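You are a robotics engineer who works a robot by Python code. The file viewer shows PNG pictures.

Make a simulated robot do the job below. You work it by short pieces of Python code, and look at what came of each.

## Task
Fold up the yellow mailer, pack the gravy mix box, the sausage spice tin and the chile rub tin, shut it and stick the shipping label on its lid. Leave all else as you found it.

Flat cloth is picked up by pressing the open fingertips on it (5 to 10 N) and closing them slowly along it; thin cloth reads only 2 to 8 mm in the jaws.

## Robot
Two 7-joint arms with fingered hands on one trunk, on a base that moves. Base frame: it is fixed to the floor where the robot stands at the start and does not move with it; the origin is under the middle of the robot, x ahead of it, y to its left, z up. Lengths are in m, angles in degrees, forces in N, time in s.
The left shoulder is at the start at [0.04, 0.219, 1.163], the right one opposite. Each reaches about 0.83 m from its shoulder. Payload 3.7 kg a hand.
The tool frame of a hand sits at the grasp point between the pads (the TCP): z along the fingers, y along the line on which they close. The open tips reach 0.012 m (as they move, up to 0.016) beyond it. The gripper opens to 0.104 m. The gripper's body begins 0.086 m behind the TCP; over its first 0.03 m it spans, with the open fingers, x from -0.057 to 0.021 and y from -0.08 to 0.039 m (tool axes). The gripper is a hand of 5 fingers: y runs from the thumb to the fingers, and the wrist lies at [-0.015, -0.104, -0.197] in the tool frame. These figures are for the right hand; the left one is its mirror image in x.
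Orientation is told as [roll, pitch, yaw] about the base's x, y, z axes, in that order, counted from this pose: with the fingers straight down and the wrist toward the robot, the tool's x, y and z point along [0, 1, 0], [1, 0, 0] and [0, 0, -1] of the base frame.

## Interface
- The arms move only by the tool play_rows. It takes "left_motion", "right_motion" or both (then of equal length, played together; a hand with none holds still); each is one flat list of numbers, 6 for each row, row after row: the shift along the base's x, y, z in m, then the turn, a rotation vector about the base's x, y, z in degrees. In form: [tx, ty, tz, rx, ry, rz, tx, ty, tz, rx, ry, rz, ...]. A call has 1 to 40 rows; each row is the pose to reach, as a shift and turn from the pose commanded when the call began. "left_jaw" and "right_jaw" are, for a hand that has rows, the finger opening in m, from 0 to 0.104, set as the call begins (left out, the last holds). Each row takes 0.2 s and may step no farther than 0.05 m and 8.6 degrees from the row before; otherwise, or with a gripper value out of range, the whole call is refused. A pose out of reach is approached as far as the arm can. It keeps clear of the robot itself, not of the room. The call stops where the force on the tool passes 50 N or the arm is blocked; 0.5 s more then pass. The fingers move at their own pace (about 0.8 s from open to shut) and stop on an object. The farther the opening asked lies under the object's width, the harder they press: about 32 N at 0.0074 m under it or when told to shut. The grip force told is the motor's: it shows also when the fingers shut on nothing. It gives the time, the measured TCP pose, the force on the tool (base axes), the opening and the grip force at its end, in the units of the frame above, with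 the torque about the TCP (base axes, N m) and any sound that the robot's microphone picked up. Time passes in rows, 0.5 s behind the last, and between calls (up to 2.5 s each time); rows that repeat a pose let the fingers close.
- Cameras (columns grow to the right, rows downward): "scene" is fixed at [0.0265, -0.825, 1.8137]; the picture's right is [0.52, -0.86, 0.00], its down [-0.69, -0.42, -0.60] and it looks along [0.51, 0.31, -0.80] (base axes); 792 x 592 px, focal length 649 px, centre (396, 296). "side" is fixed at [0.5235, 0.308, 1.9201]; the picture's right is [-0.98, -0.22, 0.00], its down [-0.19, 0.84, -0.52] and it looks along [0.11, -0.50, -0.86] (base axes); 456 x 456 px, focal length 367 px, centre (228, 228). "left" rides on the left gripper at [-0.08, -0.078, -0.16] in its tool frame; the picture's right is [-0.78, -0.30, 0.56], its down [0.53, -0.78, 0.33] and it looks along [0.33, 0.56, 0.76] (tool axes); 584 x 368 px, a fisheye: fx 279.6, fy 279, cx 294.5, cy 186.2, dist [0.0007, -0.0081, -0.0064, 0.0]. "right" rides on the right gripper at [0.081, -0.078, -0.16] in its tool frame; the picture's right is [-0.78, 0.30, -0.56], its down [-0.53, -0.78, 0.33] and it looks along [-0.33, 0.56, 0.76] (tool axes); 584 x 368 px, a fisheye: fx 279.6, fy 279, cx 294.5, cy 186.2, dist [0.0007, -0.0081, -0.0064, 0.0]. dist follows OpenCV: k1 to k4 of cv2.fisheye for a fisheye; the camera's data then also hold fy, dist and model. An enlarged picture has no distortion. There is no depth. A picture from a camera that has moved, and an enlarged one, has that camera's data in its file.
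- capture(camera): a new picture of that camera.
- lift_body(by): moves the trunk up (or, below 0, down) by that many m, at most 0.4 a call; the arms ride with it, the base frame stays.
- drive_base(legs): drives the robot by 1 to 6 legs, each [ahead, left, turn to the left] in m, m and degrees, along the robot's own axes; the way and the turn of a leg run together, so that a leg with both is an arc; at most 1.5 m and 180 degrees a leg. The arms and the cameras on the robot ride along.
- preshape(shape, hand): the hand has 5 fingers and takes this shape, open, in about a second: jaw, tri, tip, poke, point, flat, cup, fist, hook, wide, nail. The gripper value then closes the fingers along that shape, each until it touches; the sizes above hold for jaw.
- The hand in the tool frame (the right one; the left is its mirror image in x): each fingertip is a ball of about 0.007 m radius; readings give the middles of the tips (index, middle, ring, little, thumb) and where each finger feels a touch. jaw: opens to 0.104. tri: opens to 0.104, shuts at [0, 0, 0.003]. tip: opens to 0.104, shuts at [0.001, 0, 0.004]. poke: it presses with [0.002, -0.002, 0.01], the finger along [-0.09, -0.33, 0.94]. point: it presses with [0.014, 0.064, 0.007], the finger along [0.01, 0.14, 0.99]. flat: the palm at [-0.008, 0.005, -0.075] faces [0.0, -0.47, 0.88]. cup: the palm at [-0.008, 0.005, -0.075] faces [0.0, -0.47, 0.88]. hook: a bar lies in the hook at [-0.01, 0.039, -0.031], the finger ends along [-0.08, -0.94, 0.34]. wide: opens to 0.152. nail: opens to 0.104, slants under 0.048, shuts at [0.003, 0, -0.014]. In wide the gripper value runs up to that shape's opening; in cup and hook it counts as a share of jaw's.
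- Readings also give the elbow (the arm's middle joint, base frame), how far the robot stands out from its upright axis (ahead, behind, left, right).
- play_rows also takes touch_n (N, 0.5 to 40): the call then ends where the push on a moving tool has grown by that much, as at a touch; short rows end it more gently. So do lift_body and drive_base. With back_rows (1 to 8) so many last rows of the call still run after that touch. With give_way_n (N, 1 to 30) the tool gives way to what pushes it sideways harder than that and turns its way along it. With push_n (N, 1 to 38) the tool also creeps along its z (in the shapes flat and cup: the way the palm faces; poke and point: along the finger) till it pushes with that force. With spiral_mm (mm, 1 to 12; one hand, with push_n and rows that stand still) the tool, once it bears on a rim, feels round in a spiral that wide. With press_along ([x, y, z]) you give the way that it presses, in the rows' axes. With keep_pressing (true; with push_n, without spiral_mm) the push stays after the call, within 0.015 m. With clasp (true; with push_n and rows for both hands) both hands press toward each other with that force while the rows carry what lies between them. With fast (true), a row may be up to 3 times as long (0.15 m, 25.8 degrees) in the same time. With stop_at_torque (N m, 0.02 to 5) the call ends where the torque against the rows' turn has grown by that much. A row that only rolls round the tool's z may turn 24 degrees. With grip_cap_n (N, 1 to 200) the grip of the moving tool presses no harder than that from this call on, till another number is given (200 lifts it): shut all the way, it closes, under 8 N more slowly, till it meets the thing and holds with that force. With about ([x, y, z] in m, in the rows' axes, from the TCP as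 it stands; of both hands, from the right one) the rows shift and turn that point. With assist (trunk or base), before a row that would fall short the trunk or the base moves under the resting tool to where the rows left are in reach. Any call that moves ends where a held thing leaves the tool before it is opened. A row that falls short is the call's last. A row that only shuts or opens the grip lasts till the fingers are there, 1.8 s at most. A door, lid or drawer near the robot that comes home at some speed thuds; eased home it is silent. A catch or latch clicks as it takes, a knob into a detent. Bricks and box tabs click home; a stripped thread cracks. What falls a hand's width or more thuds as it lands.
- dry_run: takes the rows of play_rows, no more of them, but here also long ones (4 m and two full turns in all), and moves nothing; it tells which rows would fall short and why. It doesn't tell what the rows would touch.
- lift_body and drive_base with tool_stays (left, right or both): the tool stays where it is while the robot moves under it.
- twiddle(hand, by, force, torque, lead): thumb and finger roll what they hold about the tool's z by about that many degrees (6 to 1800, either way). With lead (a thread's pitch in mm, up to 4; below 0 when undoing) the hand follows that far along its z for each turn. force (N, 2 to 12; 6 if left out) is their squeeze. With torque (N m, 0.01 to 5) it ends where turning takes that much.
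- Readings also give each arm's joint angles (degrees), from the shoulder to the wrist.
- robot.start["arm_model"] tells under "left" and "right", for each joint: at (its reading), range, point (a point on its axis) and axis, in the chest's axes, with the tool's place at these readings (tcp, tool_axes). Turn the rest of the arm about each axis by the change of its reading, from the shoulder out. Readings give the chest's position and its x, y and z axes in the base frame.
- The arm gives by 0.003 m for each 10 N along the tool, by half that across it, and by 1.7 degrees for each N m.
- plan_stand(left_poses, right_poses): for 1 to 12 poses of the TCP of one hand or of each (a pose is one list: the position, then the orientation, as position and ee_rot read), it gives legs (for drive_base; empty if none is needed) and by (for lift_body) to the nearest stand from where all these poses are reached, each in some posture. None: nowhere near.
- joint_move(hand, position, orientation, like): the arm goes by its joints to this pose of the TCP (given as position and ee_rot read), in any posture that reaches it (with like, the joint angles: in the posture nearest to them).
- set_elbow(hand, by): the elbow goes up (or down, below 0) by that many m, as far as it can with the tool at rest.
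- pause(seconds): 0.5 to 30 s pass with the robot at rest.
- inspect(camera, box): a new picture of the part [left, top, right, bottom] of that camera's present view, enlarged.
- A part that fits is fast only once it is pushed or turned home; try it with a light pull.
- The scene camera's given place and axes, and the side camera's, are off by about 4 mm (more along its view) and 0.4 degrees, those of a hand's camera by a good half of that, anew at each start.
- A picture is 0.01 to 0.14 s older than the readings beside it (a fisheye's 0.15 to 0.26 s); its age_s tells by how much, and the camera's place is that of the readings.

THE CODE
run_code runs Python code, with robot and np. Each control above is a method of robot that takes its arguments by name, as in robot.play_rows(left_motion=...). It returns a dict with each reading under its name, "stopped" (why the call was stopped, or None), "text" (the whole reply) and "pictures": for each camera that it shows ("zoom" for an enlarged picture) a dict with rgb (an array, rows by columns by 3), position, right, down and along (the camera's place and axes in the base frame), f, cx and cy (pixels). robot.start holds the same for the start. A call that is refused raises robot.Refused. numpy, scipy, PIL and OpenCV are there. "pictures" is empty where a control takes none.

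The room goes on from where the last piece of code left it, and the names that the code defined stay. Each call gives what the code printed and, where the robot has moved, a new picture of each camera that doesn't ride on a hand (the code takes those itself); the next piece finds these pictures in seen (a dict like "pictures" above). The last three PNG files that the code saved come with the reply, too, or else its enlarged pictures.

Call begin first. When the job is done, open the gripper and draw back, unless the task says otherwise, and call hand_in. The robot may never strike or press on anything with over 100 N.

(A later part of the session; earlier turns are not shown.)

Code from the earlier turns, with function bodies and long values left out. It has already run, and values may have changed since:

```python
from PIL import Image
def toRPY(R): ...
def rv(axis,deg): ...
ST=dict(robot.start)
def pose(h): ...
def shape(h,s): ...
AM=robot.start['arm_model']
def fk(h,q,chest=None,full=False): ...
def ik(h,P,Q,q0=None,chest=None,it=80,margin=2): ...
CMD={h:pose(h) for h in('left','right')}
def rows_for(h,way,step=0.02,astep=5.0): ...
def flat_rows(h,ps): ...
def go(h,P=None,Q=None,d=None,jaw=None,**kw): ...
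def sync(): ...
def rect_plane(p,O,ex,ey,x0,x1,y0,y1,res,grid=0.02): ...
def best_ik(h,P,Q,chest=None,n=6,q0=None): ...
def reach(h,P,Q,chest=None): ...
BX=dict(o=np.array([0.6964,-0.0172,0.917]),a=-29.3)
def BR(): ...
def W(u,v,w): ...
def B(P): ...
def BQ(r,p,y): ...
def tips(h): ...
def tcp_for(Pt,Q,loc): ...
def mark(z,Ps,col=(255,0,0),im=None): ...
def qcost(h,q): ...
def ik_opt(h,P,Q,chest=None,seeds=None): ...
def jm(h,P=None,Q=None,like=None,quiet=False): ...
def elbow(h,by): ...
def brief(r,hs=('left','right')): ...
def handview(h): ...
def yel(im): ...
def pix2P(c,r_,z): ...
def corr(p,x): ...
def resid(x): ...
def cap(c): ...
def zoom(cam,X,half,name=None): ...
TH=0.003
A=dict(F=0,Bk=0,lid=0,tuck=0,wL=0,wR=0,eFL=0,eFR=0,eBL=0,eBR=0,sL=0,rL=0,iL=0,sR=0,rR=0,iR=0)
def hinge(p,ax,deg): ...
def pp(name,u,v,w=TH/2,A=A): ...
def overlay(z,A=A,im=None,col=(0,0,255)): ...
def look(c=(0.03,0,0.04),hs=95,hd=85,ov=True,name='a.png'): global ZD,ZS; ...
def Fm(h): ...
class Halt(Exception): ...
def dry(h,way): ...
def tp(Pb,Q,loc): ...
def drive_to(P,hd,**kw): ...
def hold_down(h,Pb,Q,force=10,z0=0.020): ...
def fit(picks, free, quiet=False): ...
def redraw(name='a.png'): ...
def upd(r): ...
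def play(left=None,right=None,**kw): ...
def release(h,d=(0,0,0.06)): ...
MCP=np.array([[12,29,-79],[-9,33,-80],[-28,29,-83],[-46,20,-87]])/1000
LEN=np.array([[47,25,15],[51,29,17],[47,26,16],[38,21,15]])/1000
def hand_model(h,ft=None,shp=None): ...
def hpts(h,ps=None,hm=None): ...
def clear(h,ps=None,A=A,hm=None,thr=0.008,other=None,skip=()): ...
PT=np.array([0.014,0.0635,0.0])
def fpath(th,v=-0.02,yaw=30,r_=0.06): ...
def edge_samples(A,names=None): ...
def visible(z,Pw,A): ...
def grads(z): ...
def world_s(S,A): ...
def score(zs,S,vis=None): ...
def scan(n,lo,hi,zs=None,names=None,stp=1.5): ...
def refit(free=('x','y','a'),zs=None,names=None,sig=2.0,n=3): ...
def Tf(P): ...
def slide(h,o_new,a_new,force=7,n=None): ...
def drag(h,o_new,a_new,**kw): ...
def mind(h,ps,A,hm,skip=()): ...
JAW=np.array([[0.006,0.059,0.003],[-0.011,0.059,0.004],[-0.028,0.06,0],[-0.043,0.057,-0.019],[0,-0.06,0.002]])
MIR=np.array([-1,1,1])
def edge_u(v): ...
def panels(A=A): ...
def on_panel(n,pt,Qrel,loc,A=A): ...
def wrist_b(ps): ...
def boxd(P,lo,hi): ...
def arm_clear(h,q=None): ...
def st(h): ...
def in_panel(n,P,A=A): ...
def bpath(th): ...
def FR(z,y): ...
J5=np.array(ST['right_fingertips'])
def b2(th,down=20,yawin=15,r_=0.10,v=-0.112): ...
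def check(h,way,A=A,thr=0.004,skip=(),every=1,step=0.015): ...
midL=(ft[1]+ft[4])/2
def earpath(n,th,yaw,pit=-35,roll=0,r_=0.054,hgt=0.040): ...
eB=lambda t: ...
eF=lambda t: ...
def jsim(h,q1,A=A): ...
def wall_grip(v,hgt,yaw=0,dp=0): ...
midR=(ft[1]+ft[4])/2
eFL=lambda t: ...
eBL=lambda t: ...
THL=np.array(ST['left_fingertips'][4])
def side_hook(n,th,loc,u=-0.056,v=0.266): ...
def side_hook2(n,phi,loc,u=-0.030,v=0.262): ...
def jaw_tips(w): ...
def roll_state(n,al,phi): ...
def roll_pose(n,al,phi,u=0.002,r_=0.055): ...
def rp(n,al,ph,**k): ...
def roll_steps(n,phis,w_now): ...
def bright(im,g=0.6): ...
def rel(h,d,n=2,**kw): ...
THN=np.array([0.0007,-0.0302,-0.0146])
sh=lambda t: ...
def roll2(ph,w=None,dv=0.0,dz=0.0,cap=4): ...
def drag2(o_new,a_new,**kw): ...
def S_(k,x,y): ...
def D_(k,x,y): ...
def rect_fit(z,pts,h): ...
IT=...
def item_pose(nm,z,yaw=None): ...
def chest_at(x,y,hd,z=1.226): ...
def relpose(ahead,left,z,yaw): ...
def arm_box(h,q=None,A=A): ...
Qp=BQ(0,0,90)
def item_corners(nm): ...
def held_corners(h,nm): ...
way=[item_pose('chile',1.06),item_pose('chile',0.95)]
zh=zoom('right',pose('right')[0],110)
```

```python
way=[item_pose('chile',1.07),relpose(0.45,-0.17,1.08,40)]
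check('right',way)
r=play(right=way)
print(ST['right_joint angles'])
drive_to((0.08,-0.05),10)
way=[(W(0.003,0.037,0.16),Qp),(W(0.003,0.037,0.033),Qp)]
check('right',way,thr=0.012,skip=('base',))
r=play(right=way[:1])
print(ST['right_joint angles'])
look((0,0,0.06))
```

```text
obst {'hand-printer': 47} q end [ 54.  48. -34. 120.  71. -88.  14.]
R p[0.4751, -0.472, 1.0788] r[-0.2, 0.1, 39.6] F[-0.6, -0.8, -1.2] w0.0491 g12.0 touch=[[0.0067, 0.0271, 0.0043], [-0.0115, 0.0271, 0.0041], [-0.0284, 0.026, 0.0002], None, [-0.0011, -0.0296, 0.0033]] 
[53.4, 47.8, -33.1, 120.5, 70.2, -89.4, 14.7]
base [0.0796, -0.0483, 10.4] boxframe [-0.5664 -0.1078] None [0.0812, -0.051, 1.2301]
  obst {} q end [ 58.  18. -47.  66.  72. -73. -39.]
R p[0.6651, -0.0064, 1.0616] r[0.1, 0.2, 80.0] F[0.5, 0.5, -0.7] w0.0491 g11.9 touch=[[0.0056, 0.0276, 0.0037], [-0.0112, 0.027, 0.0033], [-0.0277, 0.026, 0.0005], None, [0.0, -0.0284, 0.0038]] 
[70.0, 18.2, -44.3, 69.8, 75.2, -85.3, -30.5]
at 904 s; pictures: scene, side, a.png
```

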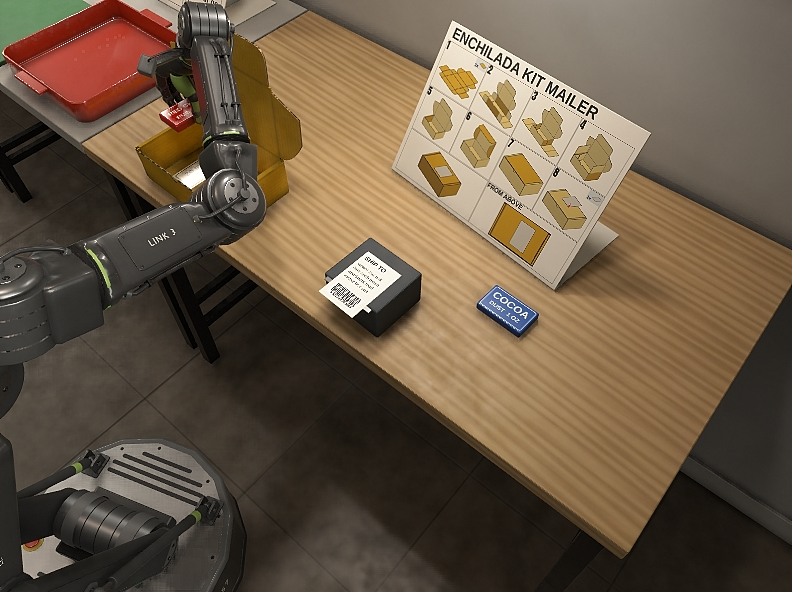

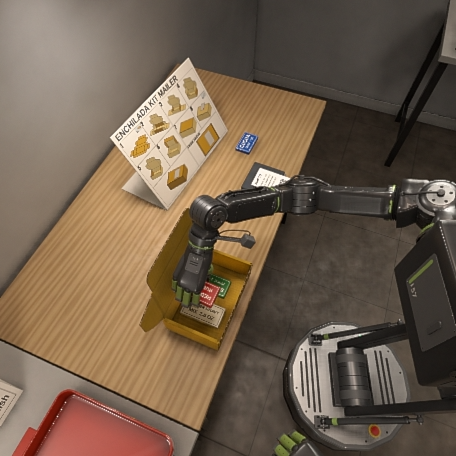

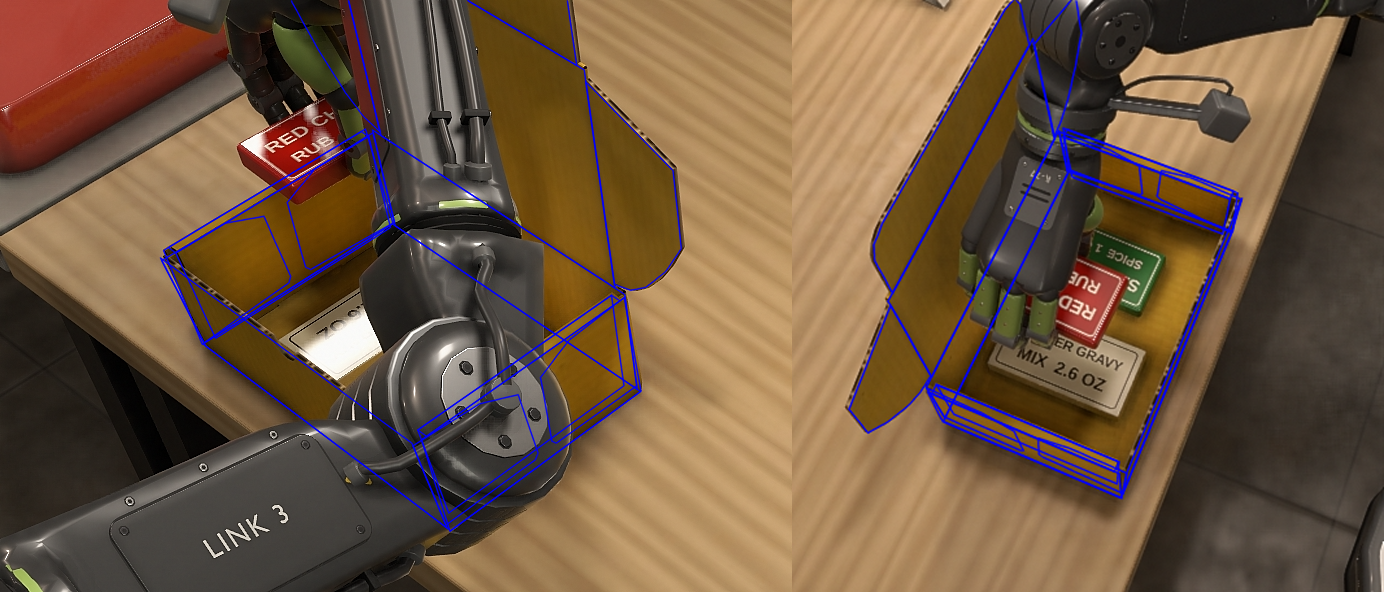

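```python
r=play(right=[(W(0.003,0.038,0.12),Qp),(W(0.003,0.038,0.046),Qp)],step=0.012,touch_n=5)
r=play(right=[(W(0.003,0.038,0.028),Qp)],step=0.003,touch_n=2.5,ok=True)
print(B(pose('right')[0]))
if B(pose('right')[0])[2]<0.036:
    r=play(right=[CMD['right']],hold=3,right_jaw=0.064)
    r=play(right=[(W(0.003,0.038,0.16),Qp)],step=0.015,touch_n=6)
    r=play(right=[relpose(0.36,-0.22,1.08,30)])
look((0,0,0.08),hs=110,hd=95)
print(A)
```

```text
R p[0.6652, -0.0063, 0.9471] r[0.0, -0.1, 80.0] F[-1.2, -0.5, -0.9] w0.0491 g11.6 touch=[[0.0063, 0.0266, 0.0039], [-0.0109, 0.0257, 0.0037], [-0.0275, 0.0263, -0.0005], None, [0.0001, -0.0289, 0.0024]] 
R p[0.666, -0.0053, 0.931] r[0.0, -0.1, 80.0] F[0.0, -0.7, 0.3] w0.0491 g12.1 touch=[[0.0062, 0.0267, 0.004], [-0.0111, 0.0267, 0.0044], [-0.0278, 0.0263, -0.0001], None, [-0.0004, -0.03, 0.0031]]  | stopped in row 6 (right hand): the force on the tool changed by as much as was asked
[0.0033 0.0374 0.031 ]
R p[0.6658, -0.0054, 0.9308] r[0.0, 0.0, 80.0] F[0.2, 0.3, 0.0] w0.0633 g0.0 
R p[0.666, -0.0041, 1.061] r[0.0, -0.1, 80.0] F[1.2, 0.2, 0.1] w0.0633 g0.0 
R p[0.4722, -0.1991, 1.0816] r[-0.2, 0.1, 40.3] F[0.6, -1.0, -0.1] w0.0633 g0.0 
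{'F': np.float64(85.99728062899283), 'Bk': np.float64(87.44096103267293), 'lid': np.float64(0.2259936811298639), 'tuck': 0, 'wL': 0, 'wR': np.float64(0.8896127370046054), 'eFL': np.float64(90.4511579452815), 'eFR': np.float64(86.66572289473112), 'eBL': np.float64(89.01650799646049), 'eBR': np.float64(88.5388231080341), 'sL': 90, 'rL': 90, 'iL': 90, 'sR': 90, 'rR': 90, 'iR': 90, 'tilt': 0, 'tu': np.float64(-0.04681415377840398)}
at 922 s; pictures: scene, side, a.png
```

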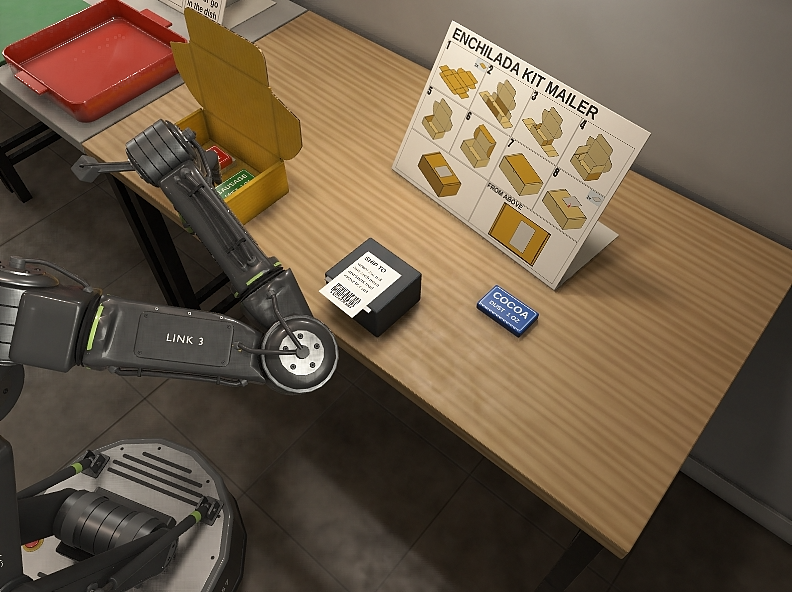

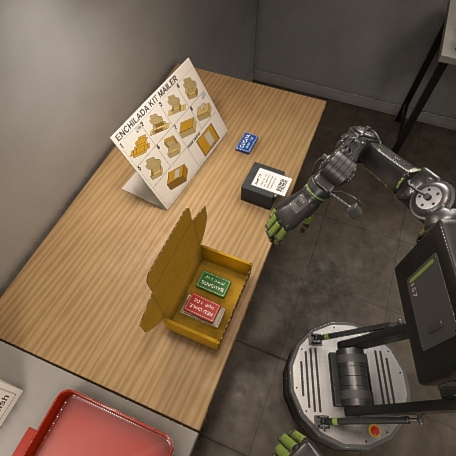

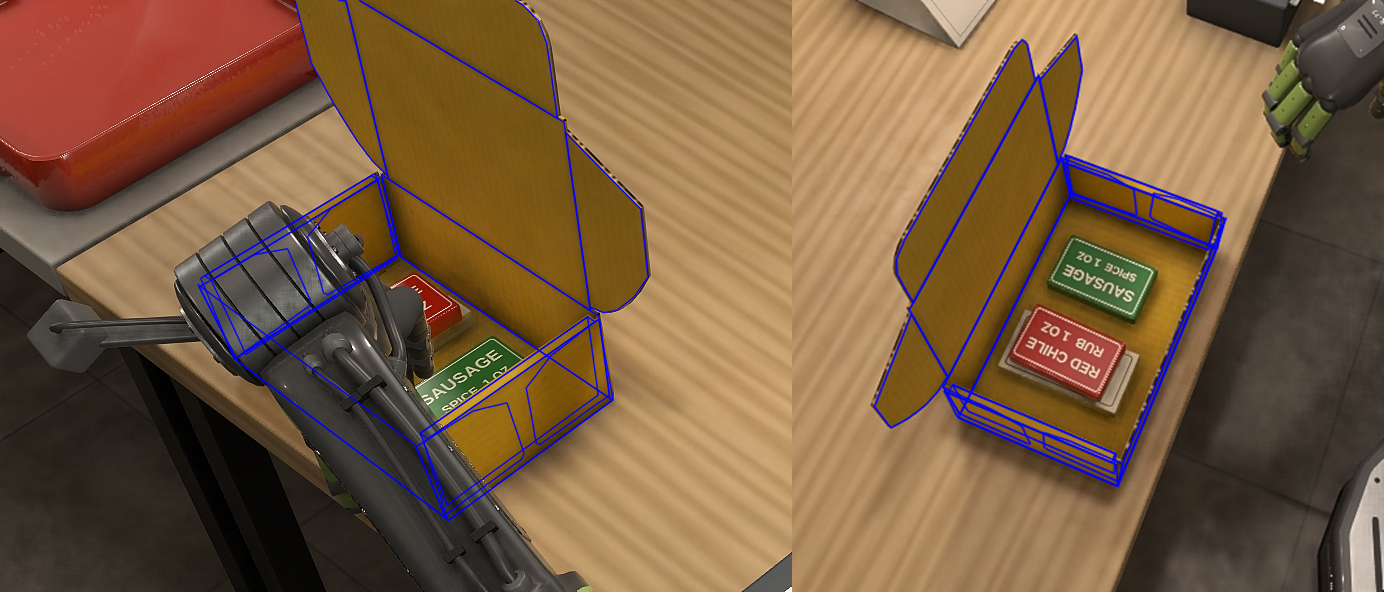

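```python
T,poly=panels(A)
for k in ('F','Bk','lid','tuck','wL','wR'): print(k,np.round(poly[k],4).tolist())
print(TH,JAW,J5,MIR,PT,THN,THL,midL,midR,MCP,LEN)
z=zoom('scene',W(0.08,-0.05,0.17),85); Image.fromarray(z['rgb']).save('a.png')
z=zoom('side',W(0.08,0.0,0.15),75); Image.fromarray(z['rgb']).save('b.png')
```

```text
F [[-0.0775, -0.1185], [-0.154, -0.1185], [-0.154, 0.1185], [-0.0775, 0.1185]]
Bk [[0.0775, -0.1185], [0.154, -0.1185], [0.154, 0.1185], [0.0775, 0.1185]]
lid [[0.154, -0.11], [0.3055, -0.11], [0.3055, 0.11], [0.154, 0.11]]
tuck [[0.3055, -0.104], [0.358, -0.104], [0.371, -0.099], [0.376, -0.086], [0.376, 0.086], [0.371, 0.099], [0.358, 0.104], [0.3055, 0.104]]
wL [[0.157, 0.11], [0.161, 0.125], [0.172, 0.14], [0.195, 0.16], [0.221, 0.1765], [0.274, 0.1765], [0.298, 0.11]]
wR [[0.157, -0.11], [0.161, -0.125], [0.172, -0.14], [0.195, -0.16], [0.221, -0.1765], [0.274, -0.1765], [0.298, -0.11]]
0.003 [[ 0.006  0.059  0.003]
 [-0.011  0.059  0.004]
 [-0.028  0.06   0.   ]
 [-0.043  0.057 -0.019]
 [ 0.    -0.06   0.002]] [[ 0.0063  0.0321  0.0043]
 [-0.0105  0.0318  0.0046]
 [-0.0277  0.0331  0.0002]
 [-0.0425  0.0348 -0.0132]
 [-0.0002 -0.0337  0.0034]] [-1  1  1] [0.014  0.0635 0.    ] [ 0.0007 -0.0302 -0.0146] [-0.0002 -0.0304 -0.0148] [ 0.0058 -0.      0.0027] [-0.0054  0.0003  0.0028] [[ 0.012  0.029 -0.079]
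 [-0.009  0.033 -0.08 ]
 [-0.028  0.029 -0.083]
 [-0.046  0.02  -0.087]] [[0.047 0.025 0.015]
 [0.051 0.029 0.017]
 [0.047 0.026 0.016]
 [0.038 0.021 0.015]]
at 922 s; pictures: a.png, b.png
```

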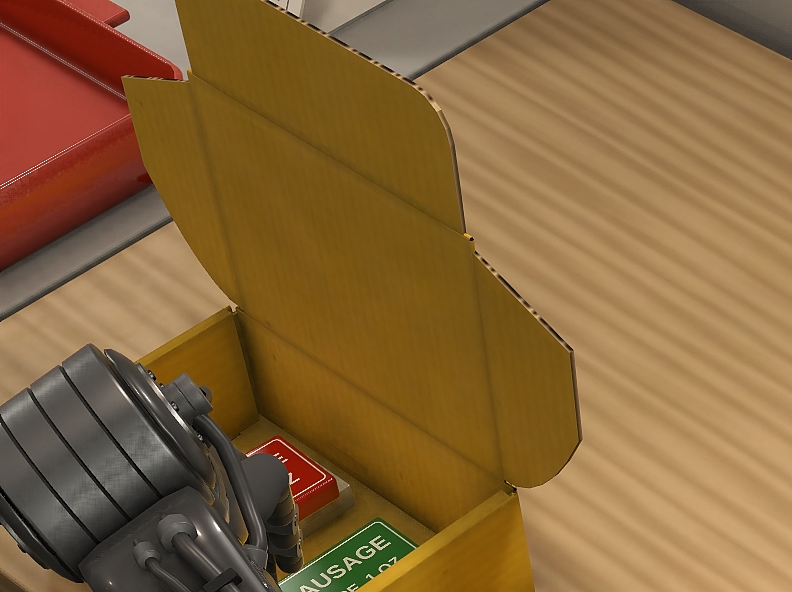

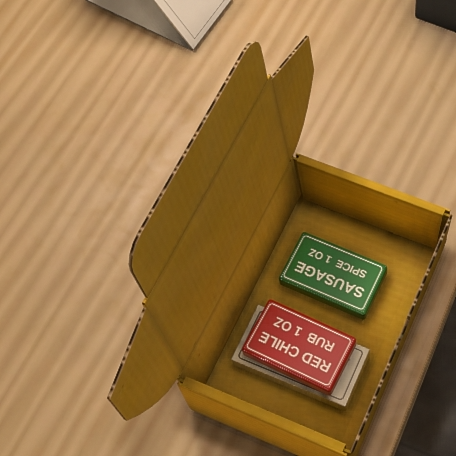

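```python
shape('right','flat'); shape('left','flat')
print(np.array(ST['right_fingertips'])); print(np.array(ST['left_fingertips'])); print(ST['right_gripper_width'],ST['left_gripper_width'])
print(pose('right')[0],pose('left')[0],ST['trunk travel left (down, up)'])
z=zoom('side',pose('right')[0]+[0,0,0.04],45); Image.fromarray(z['rgb']).save('a.png')
p=cap('right'); Image.fromarray(p['rgb']).save('b.png')
print(np.array(AM['right']['point']))
```

```text
[[ 0.0127  0.0967 -0.025 ]
 [-0.0106  0.1052 -0.0204]
 [-0.033   0.0973 -0.0246]
 [-0.0558  0.0753 -0.0356]
 [ 0.0404  0.0564 -0.0466]]
[[-0.011   0.0923 -0.0199]
 [ 0.0108  0.1032 -0.0167]
 [ 0.0313  0.0917 -0.0164]
 [ 0.0529  0.0711 -0.0308]
 [-0.0459  0.0534 -0.046 ]]
0.0961 0.0961
[ 0.4725 -0.1991  1.0815] [0.384  0.2848 1.0701] [-0.467, 0.004]
[[ 0.0386 -0.1483  0.0009]
 [ 0.0386 -0.2168  0.0011]
 [ 0.0298 -0.304  -0.0361]
 [ 0.0233 -0.514  -0.1106]
 [ 0.0901 -0.5108 -0.0419]
 [ 0.2183 -0.4637  0.1029]
 [ 0.2514 -0.4637  0.0591]]
at 924 s; pictures: scene, side, a.png, b.png
```

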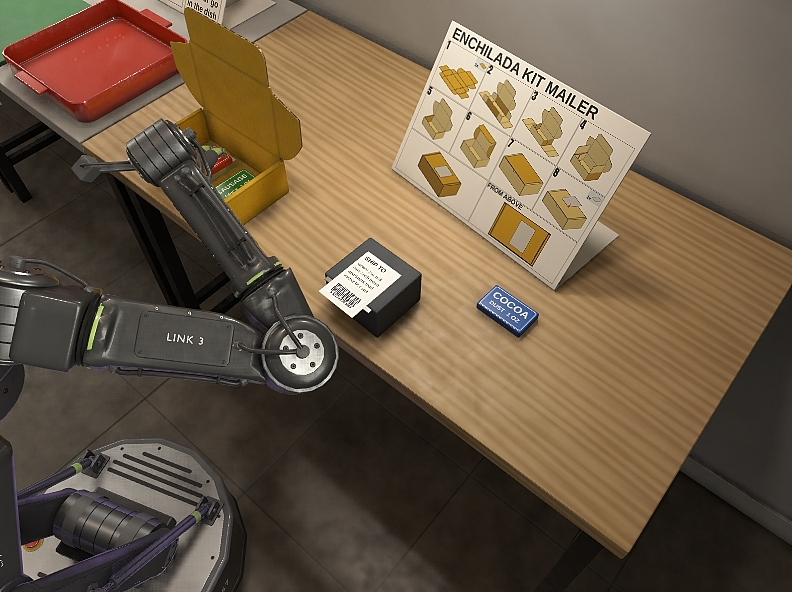

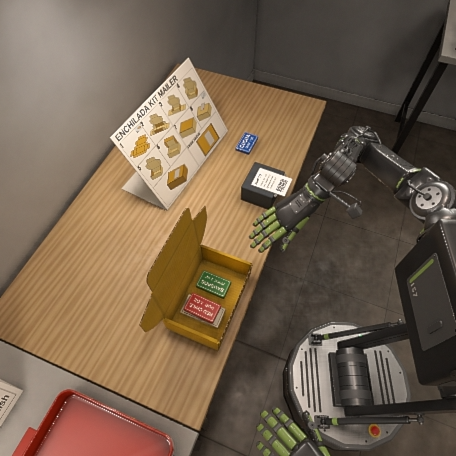

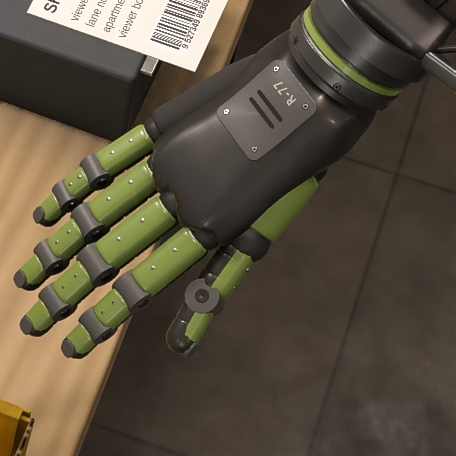

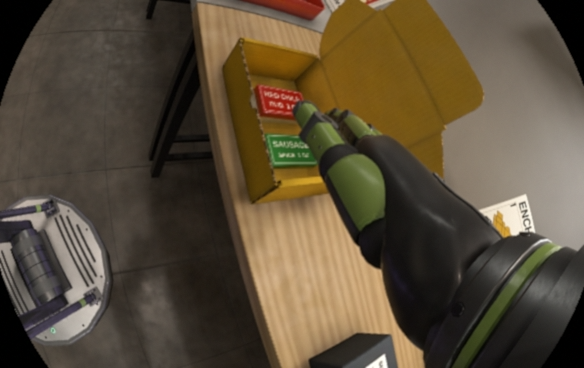

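```python
r=upd(robot.pause(seconds=1))
FT={h:np.array(ST[h+'_fingertips']) for h in('left','right')}
print(FT['right']); print(FT['left'])
d=FT['right'][1]-MCP[1]; print(d,np.linalg.norm(d),np.degrees(np.arctan2(d[1],d[2])))
SG={'right':-1,'left':1}
def side_Q(h,zang,tilt=0):
    # tool z horizontal, zang degrees inward from +u; thumb side up; tilt>0 points z downward
    s=SG[h]; a=np.radians(zang); z=np.array([np.cos(a),-s*np.sin(a),0]); y=np.array([np.sin(a),s*np.cos(a),0])
    Q=FR(z,y)
    return BR()@Q
for zang in (70,80,90):
  for (u0,) in ((-0.5,),(-0.45,),(-0.55,)):
    st_=W(u0,0,0); ch=chest_at(st_[0],st_[1],BX['a'])
    o=[]
    for h in('right','left'):
        Q=side_Q(h,zang); s=SG[h]
        for (u,v) in ((0.11,0.175),(0.035,0.09)):
            b=ik_opt(h,*tp((u,s*v,0.165),Q,FT[h][1]),ch); o.append(None if b is None else (round(float(b[0]),1),b[1].round().tolist()))
    print(zang,u0,o[:2])
```

```text
[[ 0.0127  0.0967 -0.025 ]
 [-0.0106  0.1052 -0.0204]
 [-0.033   0.0973 -0.0246]
 [-0.0558  0.0753 -0.0356]
 [ 0.0404  0.0564 -0.0466]]
[[-0.0121  0.0958 -0.0248]
 [ 0.0104  0.1054 -0.0187]
 [ 0.0333  0.0982 -0.0238]
 [ 0.0547  0.0739 -0.0341]
 [-0.0408  0.0567 -0.0472]]
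[-0.0016  0.0722  0.0596] 0.09363524977272182 50.460846093685355
70 -0.5 [(0.4, [7.0, 7.0, 6.0, 116.0, 60.0, -47.0, 48.0]), (3.1, [-5.0, 6.0, -11.0, 130.0, 36.0, -38.0, 66.0])]
70 -0.45 [(1.7, [-2.0, 7.0, 7.0, 125.0, 60.0, -47.0, 50.0]), (6.5, [-14.0, 6.0, -11.0, 139.0, 35.0, -38.0, 64.0])]
70 -0.55 [(0.4, [15.0, 7.0, 4.0, 105.0, 61.0, -45.0, 46.0]), (0.9, [4.0, 7.0, -12.0, 121.0, 38.0, -37.0, 67.0])]
80 -0.5 [(0.5, [11.0, 6.0, 13.0, 109.0, 74.0, -61.0, 37.0]), (2.1, [-2.0, 8.0, -3.0, 127.0, 61.0, -47.0, 50.0])]
80 -0.45 [(0.8, [3.0, 7.0, 15.0, 119.0, 75.0, -61.0, 40.0]), (5.2, [-12.0, 8.0, -1.0, 136.0, 61.0, -47.0, 49.0])]
80 -0.55 [(0.5, [19.0, 7.0, 11.0, 98.0, 74.0, -59.0, 34.0]), (0.5, [6.0, 7.0, -3.0, 117.0, 62.0, -48.0, 48.0])]
90 -0.5 [(0.6, [17.0, 8.0, 18.0, 101.0, 83.0, -74.0, 31.0]), (1.0, [2.0, 8.0, 5.0, 121.0, 77.0, -60.0, 40.0])]
90 -0.45 [(0.6, [9.0, 7.0, 21.0, 111.0, 85.0, -75.0, 34.0]), (3.2, [-7.0, 7.0, 7.0, 130.0, 77.0, -61.0, 40.0])]
90 -0.55 [(0.5, [26.0, 7.0, 18.0, 89.0, 80.0, -74.0, 27.0]), (0.5, [11.0, 6.0, 5.0, 111.0, 76.0, -61.0, 37.0])]
at 925 s; pictures: scene, side
```

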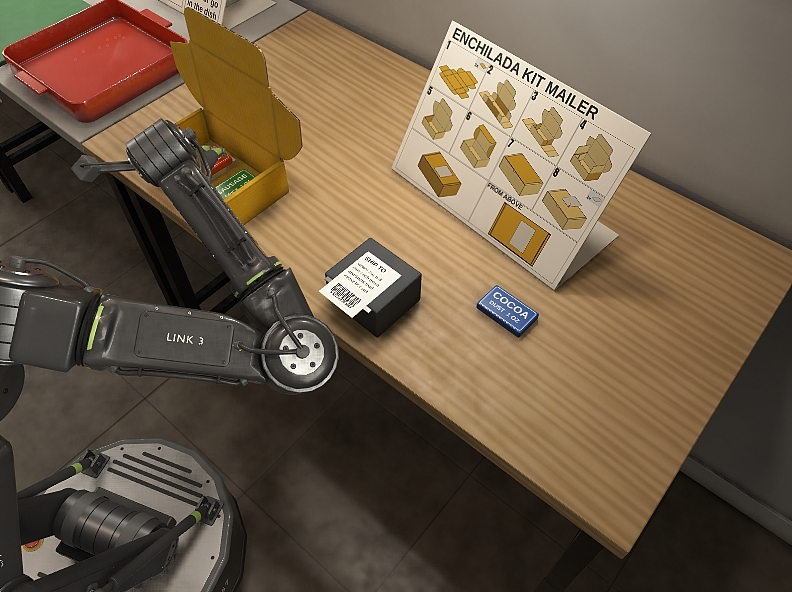

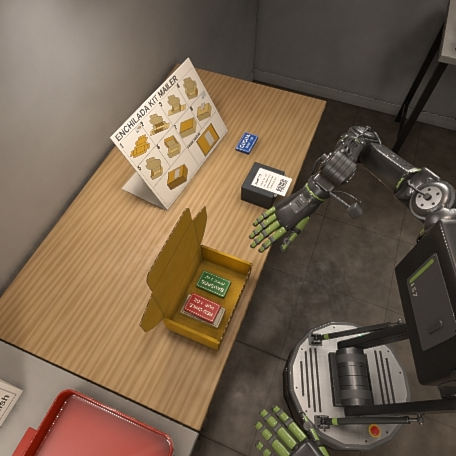

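```python
st_=W(-0.54,0,0); drive_to(st_[:2],BX['a'])
PRE={}
for h in('right','left'):
    Q=side_Q(h,72); s=SG[h]
    PRE[h]=tp((0.0,s*0.22,0.19),Q,FT[h][1])
    b=ik_opt(h,*PRE[h]); print(h,b, ST[h+'_joint angles']); PRE[h]=PRE[h]+(b[1],)
    jsim(h,b[1])
    q0=np.array(ST[h+'_joint angles'])
    for s_ in np.linspace(0,1,5):
        p,R=fk(h,q0+(b[1]-q0)*s_); print('   ',B(p).round(3),B(p+R@FT[h][1]).round(3))
look((0.05,0,0.12),hs=110,hd=95)
refit(('x','y','a','lid'))
```

```text
base [0.126, 0.0519, -10.4] boxframe [-0.5383 -0.001 ] None [0.1266, 0.0503, 1.2288]
right (np.float64(2.492466392770424), array([ -0.8566,   7.1808,  18.4524, 128.0489,  69.6983, -58.7408,  47.6613])) [41.5, 63.9, -20.7, 139.6, 74.9, -88.4, 29.6]
 jsim {} []
    [-0.181 -0.219  0.183] [-0.085 -0.176  0.203]
    [-0.162 -0.148  0.196] [-0.065 -0.118  0.231]
    [-0.142 -0.113  0.218] [-0.041 -0.107  0.254]
    [-0.116 -0.121  0.227] [-0.013 -0.146  0.247]
    [-0.094 -0.168  0.201] [ 0.   -0.22  0.19]
left (np.float64(2.682791293273303), array([ -1.0683,   6.5063,  20.6816, 128.6797,  70.0611, -60.3369,  47.22  ])) [-8.7, 71.2, 24.4, 130.3, 95.9, -67.4, -14.2]
 jsim {} []
    [-0.176  0.274  0.171] [-0.102  0.206  0.208]
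    [-0.158  0.249  0.166] [-0.068  0.218  0.215]
    [-0.138  0.221  0.17 ] [-0.04   0.229  0.214]
    [-0.116  0.194  0.182] [-0.018  0.231  0.204]
    [-0.094  0.17   0.2  ] [0.   0.22 0.19]
refit {'x': 656.6, 'y': -41.7, 'a': -10.0, 'lid': 0.4} moved [ 0.4 -0.2  0.4  0.1] score 128.4->128.9
at 927 s; pictures: scene, side, a.png
```

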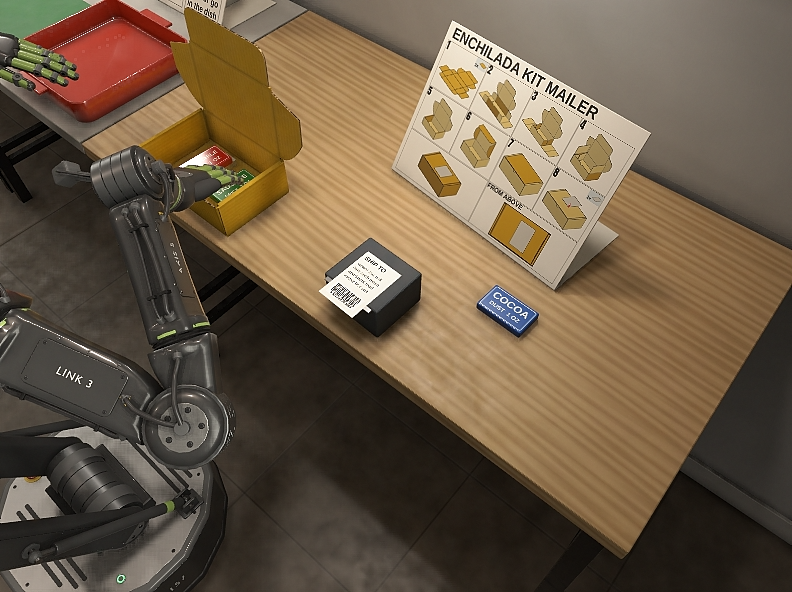

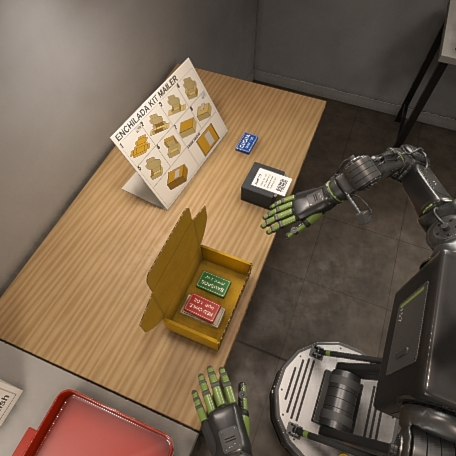

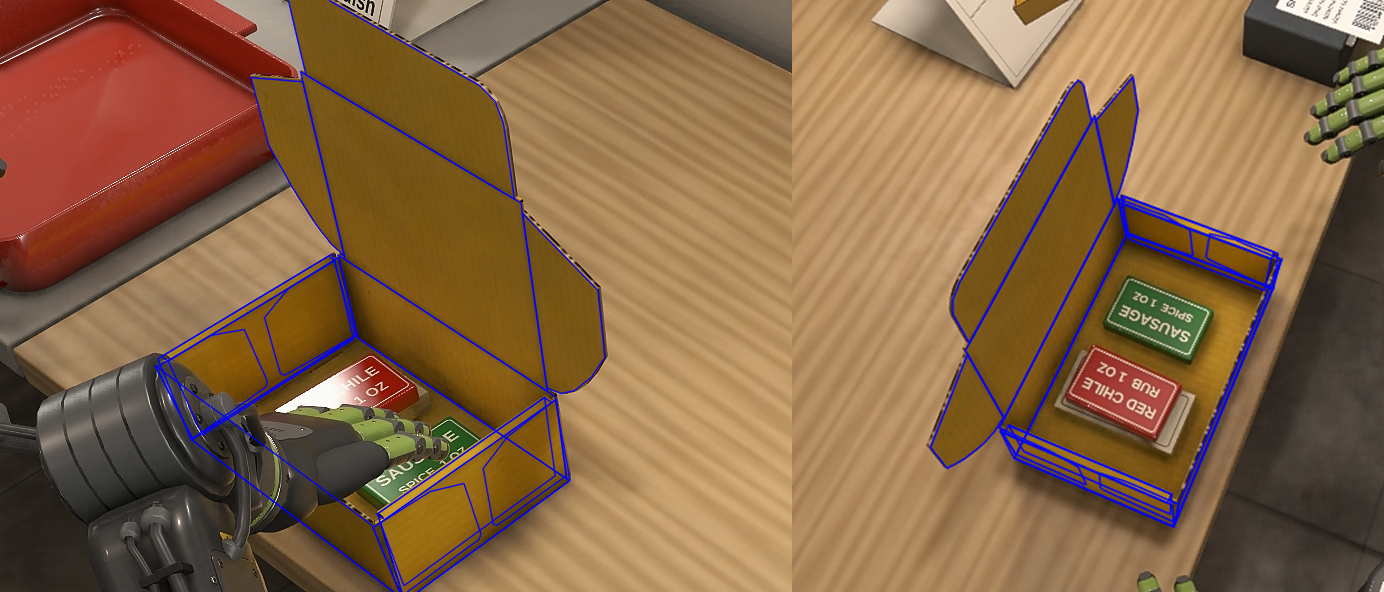

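```python
for h in('right','left'): jm(h,*PRE[h])
FT={h:np.array(ST[h+'_fingertips']) for h in('left','right')}; print(FT)
def mind(h,ps,A,names,hm=None):
    P,rad,nms=hpts(h,ps,hm); Pb=(P-BX['o'])@BR(); T,poly=panels(A); best=(9,None,None,None)
    for n in names:
        Ti=np.linalg.inv(T[n]); q=Pb@Ti[:3,:3].T+Ti[:3,3]; pl=np.array(poly[n])
        a=pl;b=np.roll(pl,-1,0); ab=b-a; rl=q[:,None,:2]-a; t=np.clip((rl*ab).sum(-1)/(ab*ab).sum(-1),0,1)
        cr=ab[:,0]*rl[...,1]-ab[:,1]*rl[...,0]; ins=(cr>=0).all(1)|(cr<=0).all(1)
        d2=np.linalg.norm(q[:,None,:2]-(a+t[...,None]*ab),axis=-1).min(1)*(~ins)
        d=np.hypot(d2,np.maximum(0,np.abs(q[:,2]-TH/2)-TH/2))-rad; k=d.argmin()
        if d[k]<best[0]: best=(float(d[k]),nms[k],n,q[k].round(4))
    return best
def paddle(h,th,ahead,A0=None,zang=72,w=0.165):
    # fingertip 'ahead' m beyond the wing's edge (in u); inward until contact
    s=SG[h]; wn='wL' if h=='left' else 'wR'; A2=dict(A0 or A); A2[wn]=th; Q=side_Q(h,zang); hm=hand_model(h)
    E=B(pp(wn,0.243,s*0.1765,A=A2)); u=E[0]+ahead; v=0.23
    while mind(h,tp((u,s*v,w),Q,FT[h][1]),A2,[wn],hm)[0]>0.004: v-=0.002
    while mind(h,tp((u,s*v,w),Q,FT[h][1]),A2,[wn],hm)[0]>0: v-=0.0002
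    ps=tp((u,s*v,w),Q,FT[h][1]); return ps,(u,v),mind(h,ps,A2,[wn],hm),clear(h,ps,A2,hm,thr=0.012,skip=(wn,))
for th,ah in [(0,0.026),(10,0.024),(20,0.024),(35,0.025),(50,0.026),(65,0.027),(80,0.026),(95,0.024),(110,0.02),(120,0.016)]:
    for h in('right','left'):
        ps,uv,m,c=paddle(h,th,ah); print(th,h,np.round(uv,4),m[1:],c)
```

```text
R p[0.5348, -0.1908, 1.1016] r[90.1, 0.0, -28.4] F[0.3, 0.0, 0.2] w0.0961 g0.1 
  q [9.3, 72.2, -32.9, 128.8, 125.1, 13.1, 27.2] wanted [ -1.   7.  18. 128.  70. -59.  48.]
L p[0.5942, 0.142, 1.1016] r[-90.1, 0.1, 7.9] F[-0.9, -0.4, -0.5] w0.0961 g0.0 
  q [3.2, 73.8, -27.2, 128.6, 116.4, 12.6, 36.9] wanted [ -1.   7.  21. 129.  70. -60.  47.]
{'left': array([[-0.0121,  0.0958, -0.0248],
       [ 0.0114,  0.106 , -0.0198],
       [ 0.0333,  0.0982, -0.0238],
       [ 0.0541,  0.0729, -0.0326],
       [-0.0408,  0.0567, -0.0472]]), 'right': array([[ 0.0127,  0.0967, -0.025 ],
       [-0.0106,  0.1052, -0.0204],
       [-0.0333,  0.0984, -0.0233],
       [-0.0558,  0.0753, -0.0356],
       [ 0.0404,  0.0564, -0.0466]])}
0 right [0.1103 0.1764] (np.str_('ring2'), 'wR', array([ 0.2196, -0.1843, -0.0008])) 
0 left [0.1103 0.176 ] (np.str_('ring2'), 'wL', array([0.2203, 0.1844, 0.0001])) 
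10 right [0.0968 0.1754] (np.str_('ring2'), 'wR', array([ 0.2191, -0.1841, -0.0002])) 
10 left [0.0968 0.1754] (np.str_('ring3'), 'wL', array([ 0.2197,  0.1815, -0.0045])) 
20 right [0.0856 0.1726] (np.str_('ring2'), 'wR', array([ 0.2186, -0.1839, -0.0016])) 
20 left [0.0856 0.1726] (np.str_('ring3'), 'wL', array([ 0.2192,  0.1806, -0.0054])) 
35 right [0.0712 0.1648] (np.str_('ring2'), 'wR', array([ 0.2181, -0.1824, -0.0043])) 
35 left [0.0712 0.1646] (np.str_('ring2'), 'wL', array([ 0.2188,  0.1832, -0.0038])) 
50 right [0.0594 0.1532] (np.str_('ring2'), 'wR', array([ 0.2176, -0.18  , -0.0064])) 
50 left [0.0594 0.153 ] (np.str_('ring2'), 'wL', array([ 0.2184,  0.1809, -0.0061])) 
65 right [0.0511 0.1386] (np.str_('ring2'), 'wR', array([ 0.2173, -0.1769, -0.0075])) 
65 left [0.0511 0.1388] (np.str_('idx3'), 'wL', array([ 0.2629,  0.1639, -0.0069])) 
80 right [0.0449 0.126 ] (np.str_('ring3'), 'wR', array([ 0.2167, -0.158 , -0.0069])) 
80 left [0.0449 0.126 ] (np.str_('idx3'), 'wL', array([ 0.2627,  0.1638, -0.0069])) 
95 right [0.0421 0.1148] (np.str_('mid3'), 'wR', array([ 0.2395, -0.1515, -0.007 ])) 
95 left [0.0421 0.1148] (np.str_('mid3'), 'wL', array([ 0.2395,  0.1515, -0.007 ])) 
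110 right [0.0419 0.1036] (np.str_('mid3'), 'wR', array([ 0.2395, -0.152 , -0.007 ])) 
110 left [0.0419 0.1036] (np.str_('mid3'), 'wL', array([ 0.2395,  0.152 , -0.007 ])) 
120 right [0.0428 0.0958] (np.str_('mid3'), 'wR', array([ 0.2395, -0.153 , -0.0069])) 
120 left [0.0428 0.0958] (np.str_('mid3'), 'wL', array([ 0.2395,  0.153 , -0.0069]))
at 932 s; pictures: scene, side
```

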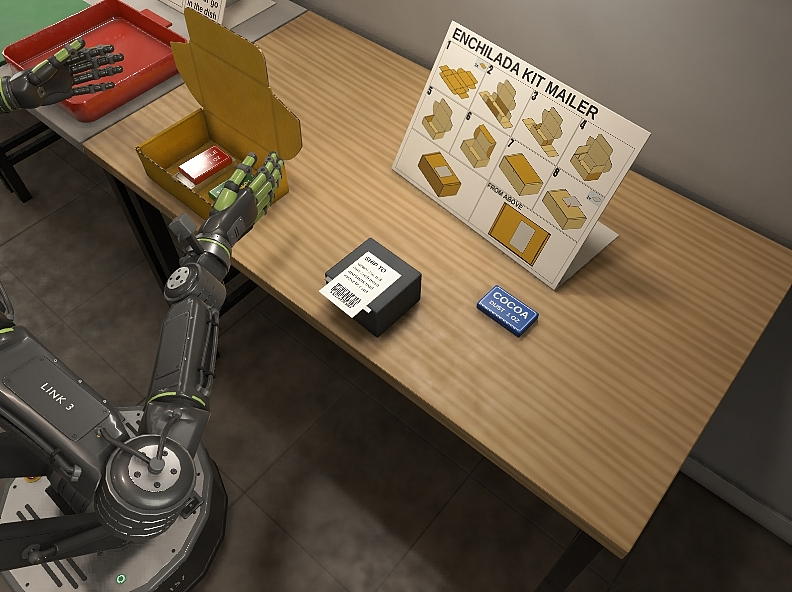

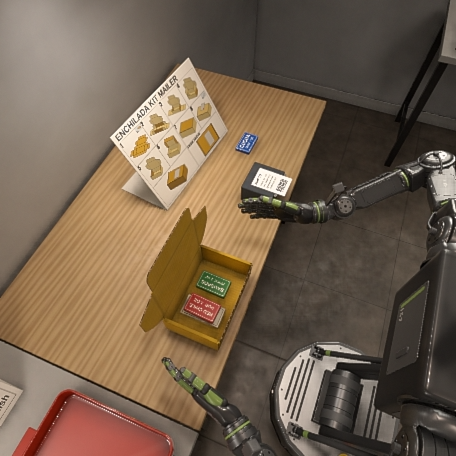

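```python
for h in('right','left'): elbow(h,-0.10)
sync()
def pad(h,u,v,w=0.165,zang=72): return tp((u,SG[h]*v,w),side_Q(h,zang),FT[h][1])
ways={h:[pad(h,0.11,0.205),pad(h,0.1103,0.1825)] for h in('left','right')}
for h in ways: check(h,ways[h])
r=play(**ways,step=0.015)
for h in ways: print(ST[h+'_joint angles'],arm_clear(h),np.array([B(t) for t in tips(h)]).round(4)[1])
look((0.07,0,0.15),hs=120,hd=105)
zr=zoom('right',pp('wR',0.24,-0.1765),60); zl=zoom('left',pp('wL',0.24,0.1765),60)
Image.fromarray(np.hstack([overlay(zl),overlay(zr)])).save('b.png')
```

```text
right elbow [0.0902, -0.4542, 1.0887] [-0.6, 65.0, -19.3, 128.8, 159.2, 7.4, -10.9]
left elbow [0.2634, 0.5448, 1.0954] [-5.3, 66.5, -14.6, 128.7, 148.5, 6.0, 0.9]
  obst {} q end [ 33.  54. -48. 106. 152.   6.  -3.]
  obst {} q end [ 33.  52. -48. 105. 162.   5. -14.]
L p[0.694, 0.0848, 1.0767] r[-90.0, 0.1, 8.0] F[0.2, 0.6, -1.3] w0.0961 g0.1 R p[0.6489, -0.1727, 1.0771] r[90.0, 0.0, -28.0] F[-0.7, -0.7, 0.1] w0.0961 g0.1 
[33.4, 55.5, -49.3, 107.7, 143.8, 7.0, 6.3] {} [0.1096 0.1826 0.1651]
[38.2, 54.8, -54.9, 106.8, 137.4, 8.3, 13.8] {} [ 0.1089 -0.1823  0.1665]
at 937 s; pictures: scene, side, a.png, b.png
```

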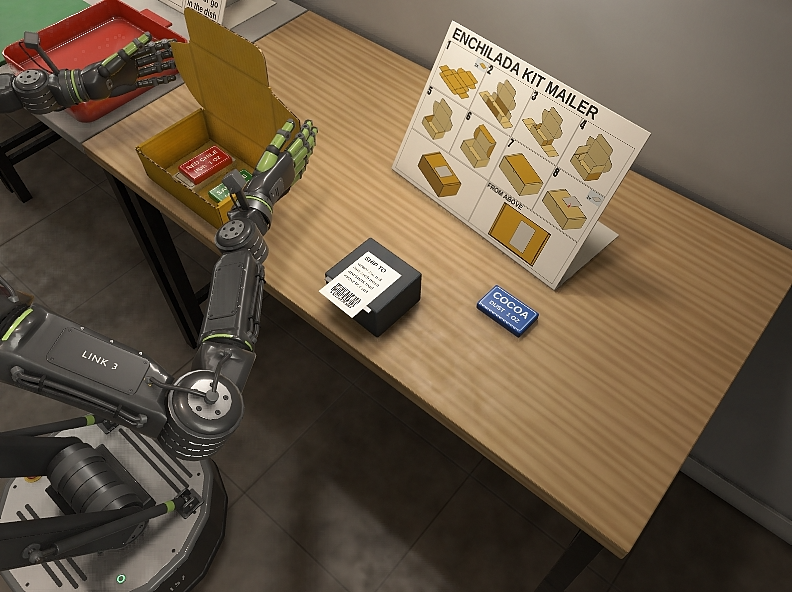

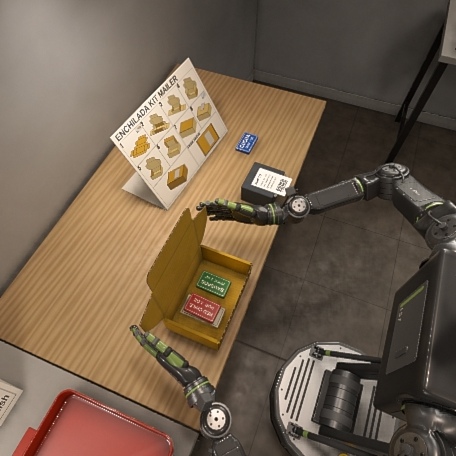

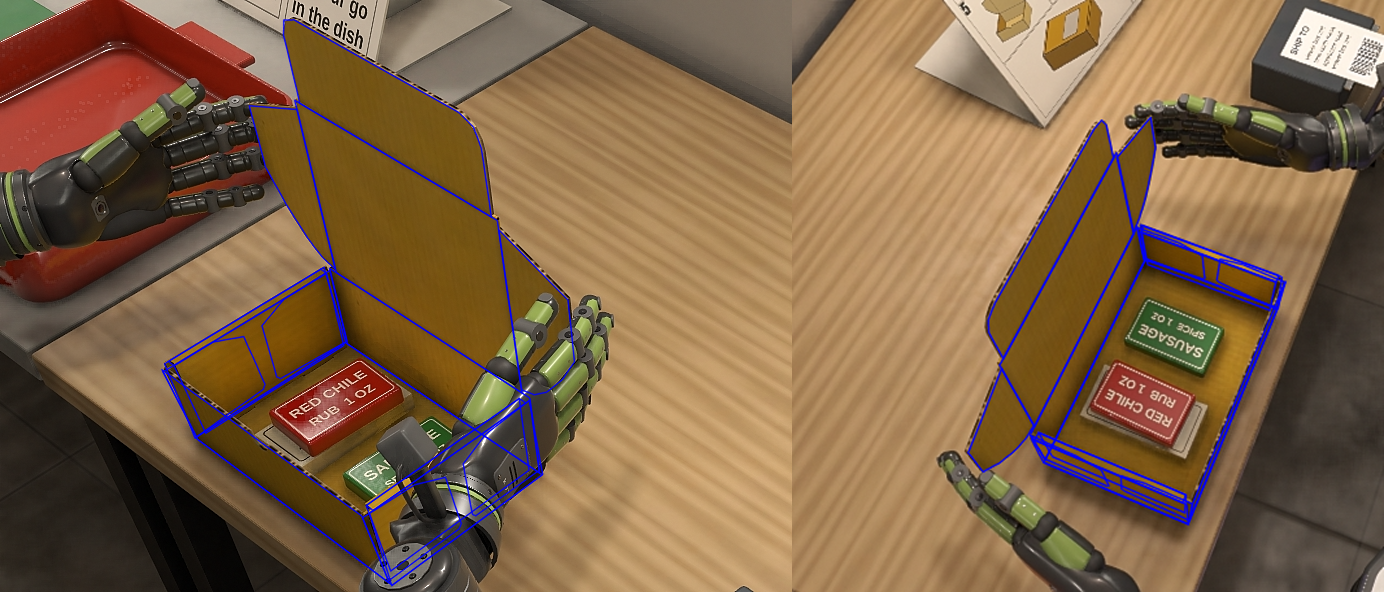

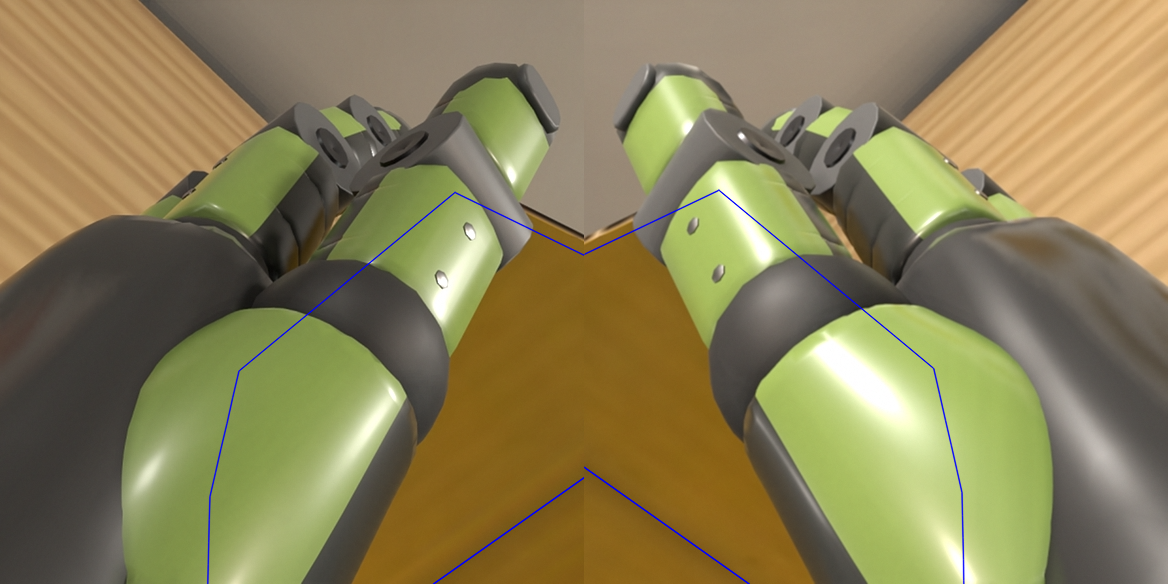

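```python
PP=[(0.1103,0.1765),(0.0968,0.175),(0.0856,0.1722),(0.0712,0.1645),(0.0594,0.153),(0.0511,0.1386),(0.0449,0.126),(0.0421,0.1148),(0.0419,0.1036),(0.0428,0.0958)]
for h in('left','right'): dry(h,[pad(h,*p) for p in PP])
r=play(**{h:[pad(h,*p) for p in PP[:4]] for h in('left','right')},step=0.005)
def lidlook(free=('x','y','a','lid','wL','wR'),c=(0.05,0,0.14),hs=120,hd=105,scans=()):
    look(c,hs=hs,hd=hd)
    for s_ in scans: scan(*s_)
    refit(free); redraw()
A['wL']=A['wR']=33
lidlook(scans=[('lid',-10,25),('wL',-20,60),('wR',-20,60)])
for h in('left','right'): print(ST[h+'_joint angles'])
```

```text
every row is in reach
left fingertips at the last pose, as now bent (base frame): [[0.704, 0.049, 1.089], [0.715, 0.046, 1.066], [0.707, 0.049, 1.044], [0.681, 0.054, 1.023], [0.663, 0.066, 1.118]]
every row is in reach
right fingertips at the last pose, as now bent (base frame): [[0.673, -0.144, 1.087], [0.684, -0.145, 1.064], [0.675, -0.144, 1.042], [0.649, -0.144, 1.02], [0.627, -0.145, 1.116]]
L p[0.656, 0.0771, 1.076] r[-90.0, 0.1, 9.0] F[1.2, 4.2, 0.4] w0.0961 g0.0 touch=[[-0.0121, 0.0847, -0.0291], [0.0095, 0.0839, -0.0287], [0.0311, 0.0841, -0.0286], None, None] R p[0.614, -0.1513, 1.0739] r[89.9, 0.0, -28.8] F[-0.4, -5.0, 0.0] w0.0961 g0.1 touch=[[0.0116, 0.0854, -0.0328], [-0.0098, 0.0863, -0.0333], [-0.0294, 0.0857, -0.0331], None, None] 
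lid=6.5 (score 23.3, next 14.9); wL=46.0 (score 4.9, next 4.9); wR=25.0 (score 4.2, next 3.3); refit {'x': 648.0, 'y': -40.5, 'a': -10.2, 'lid': 3.4, 'wL': 52.6, 'wR': 22.5} moved [-8.6  1.2 -0.7 -3.1  6.6 -2.5] score 90.3->118.9
[30.5, 58.4, -51.3, 116.6, 143.1, 14.9, 5.8]
[36.3, 57.9, -58.3, 115.5, 138.0, 16.3, 12.2]
at 940 s; pictures: scene, side, a.png
```

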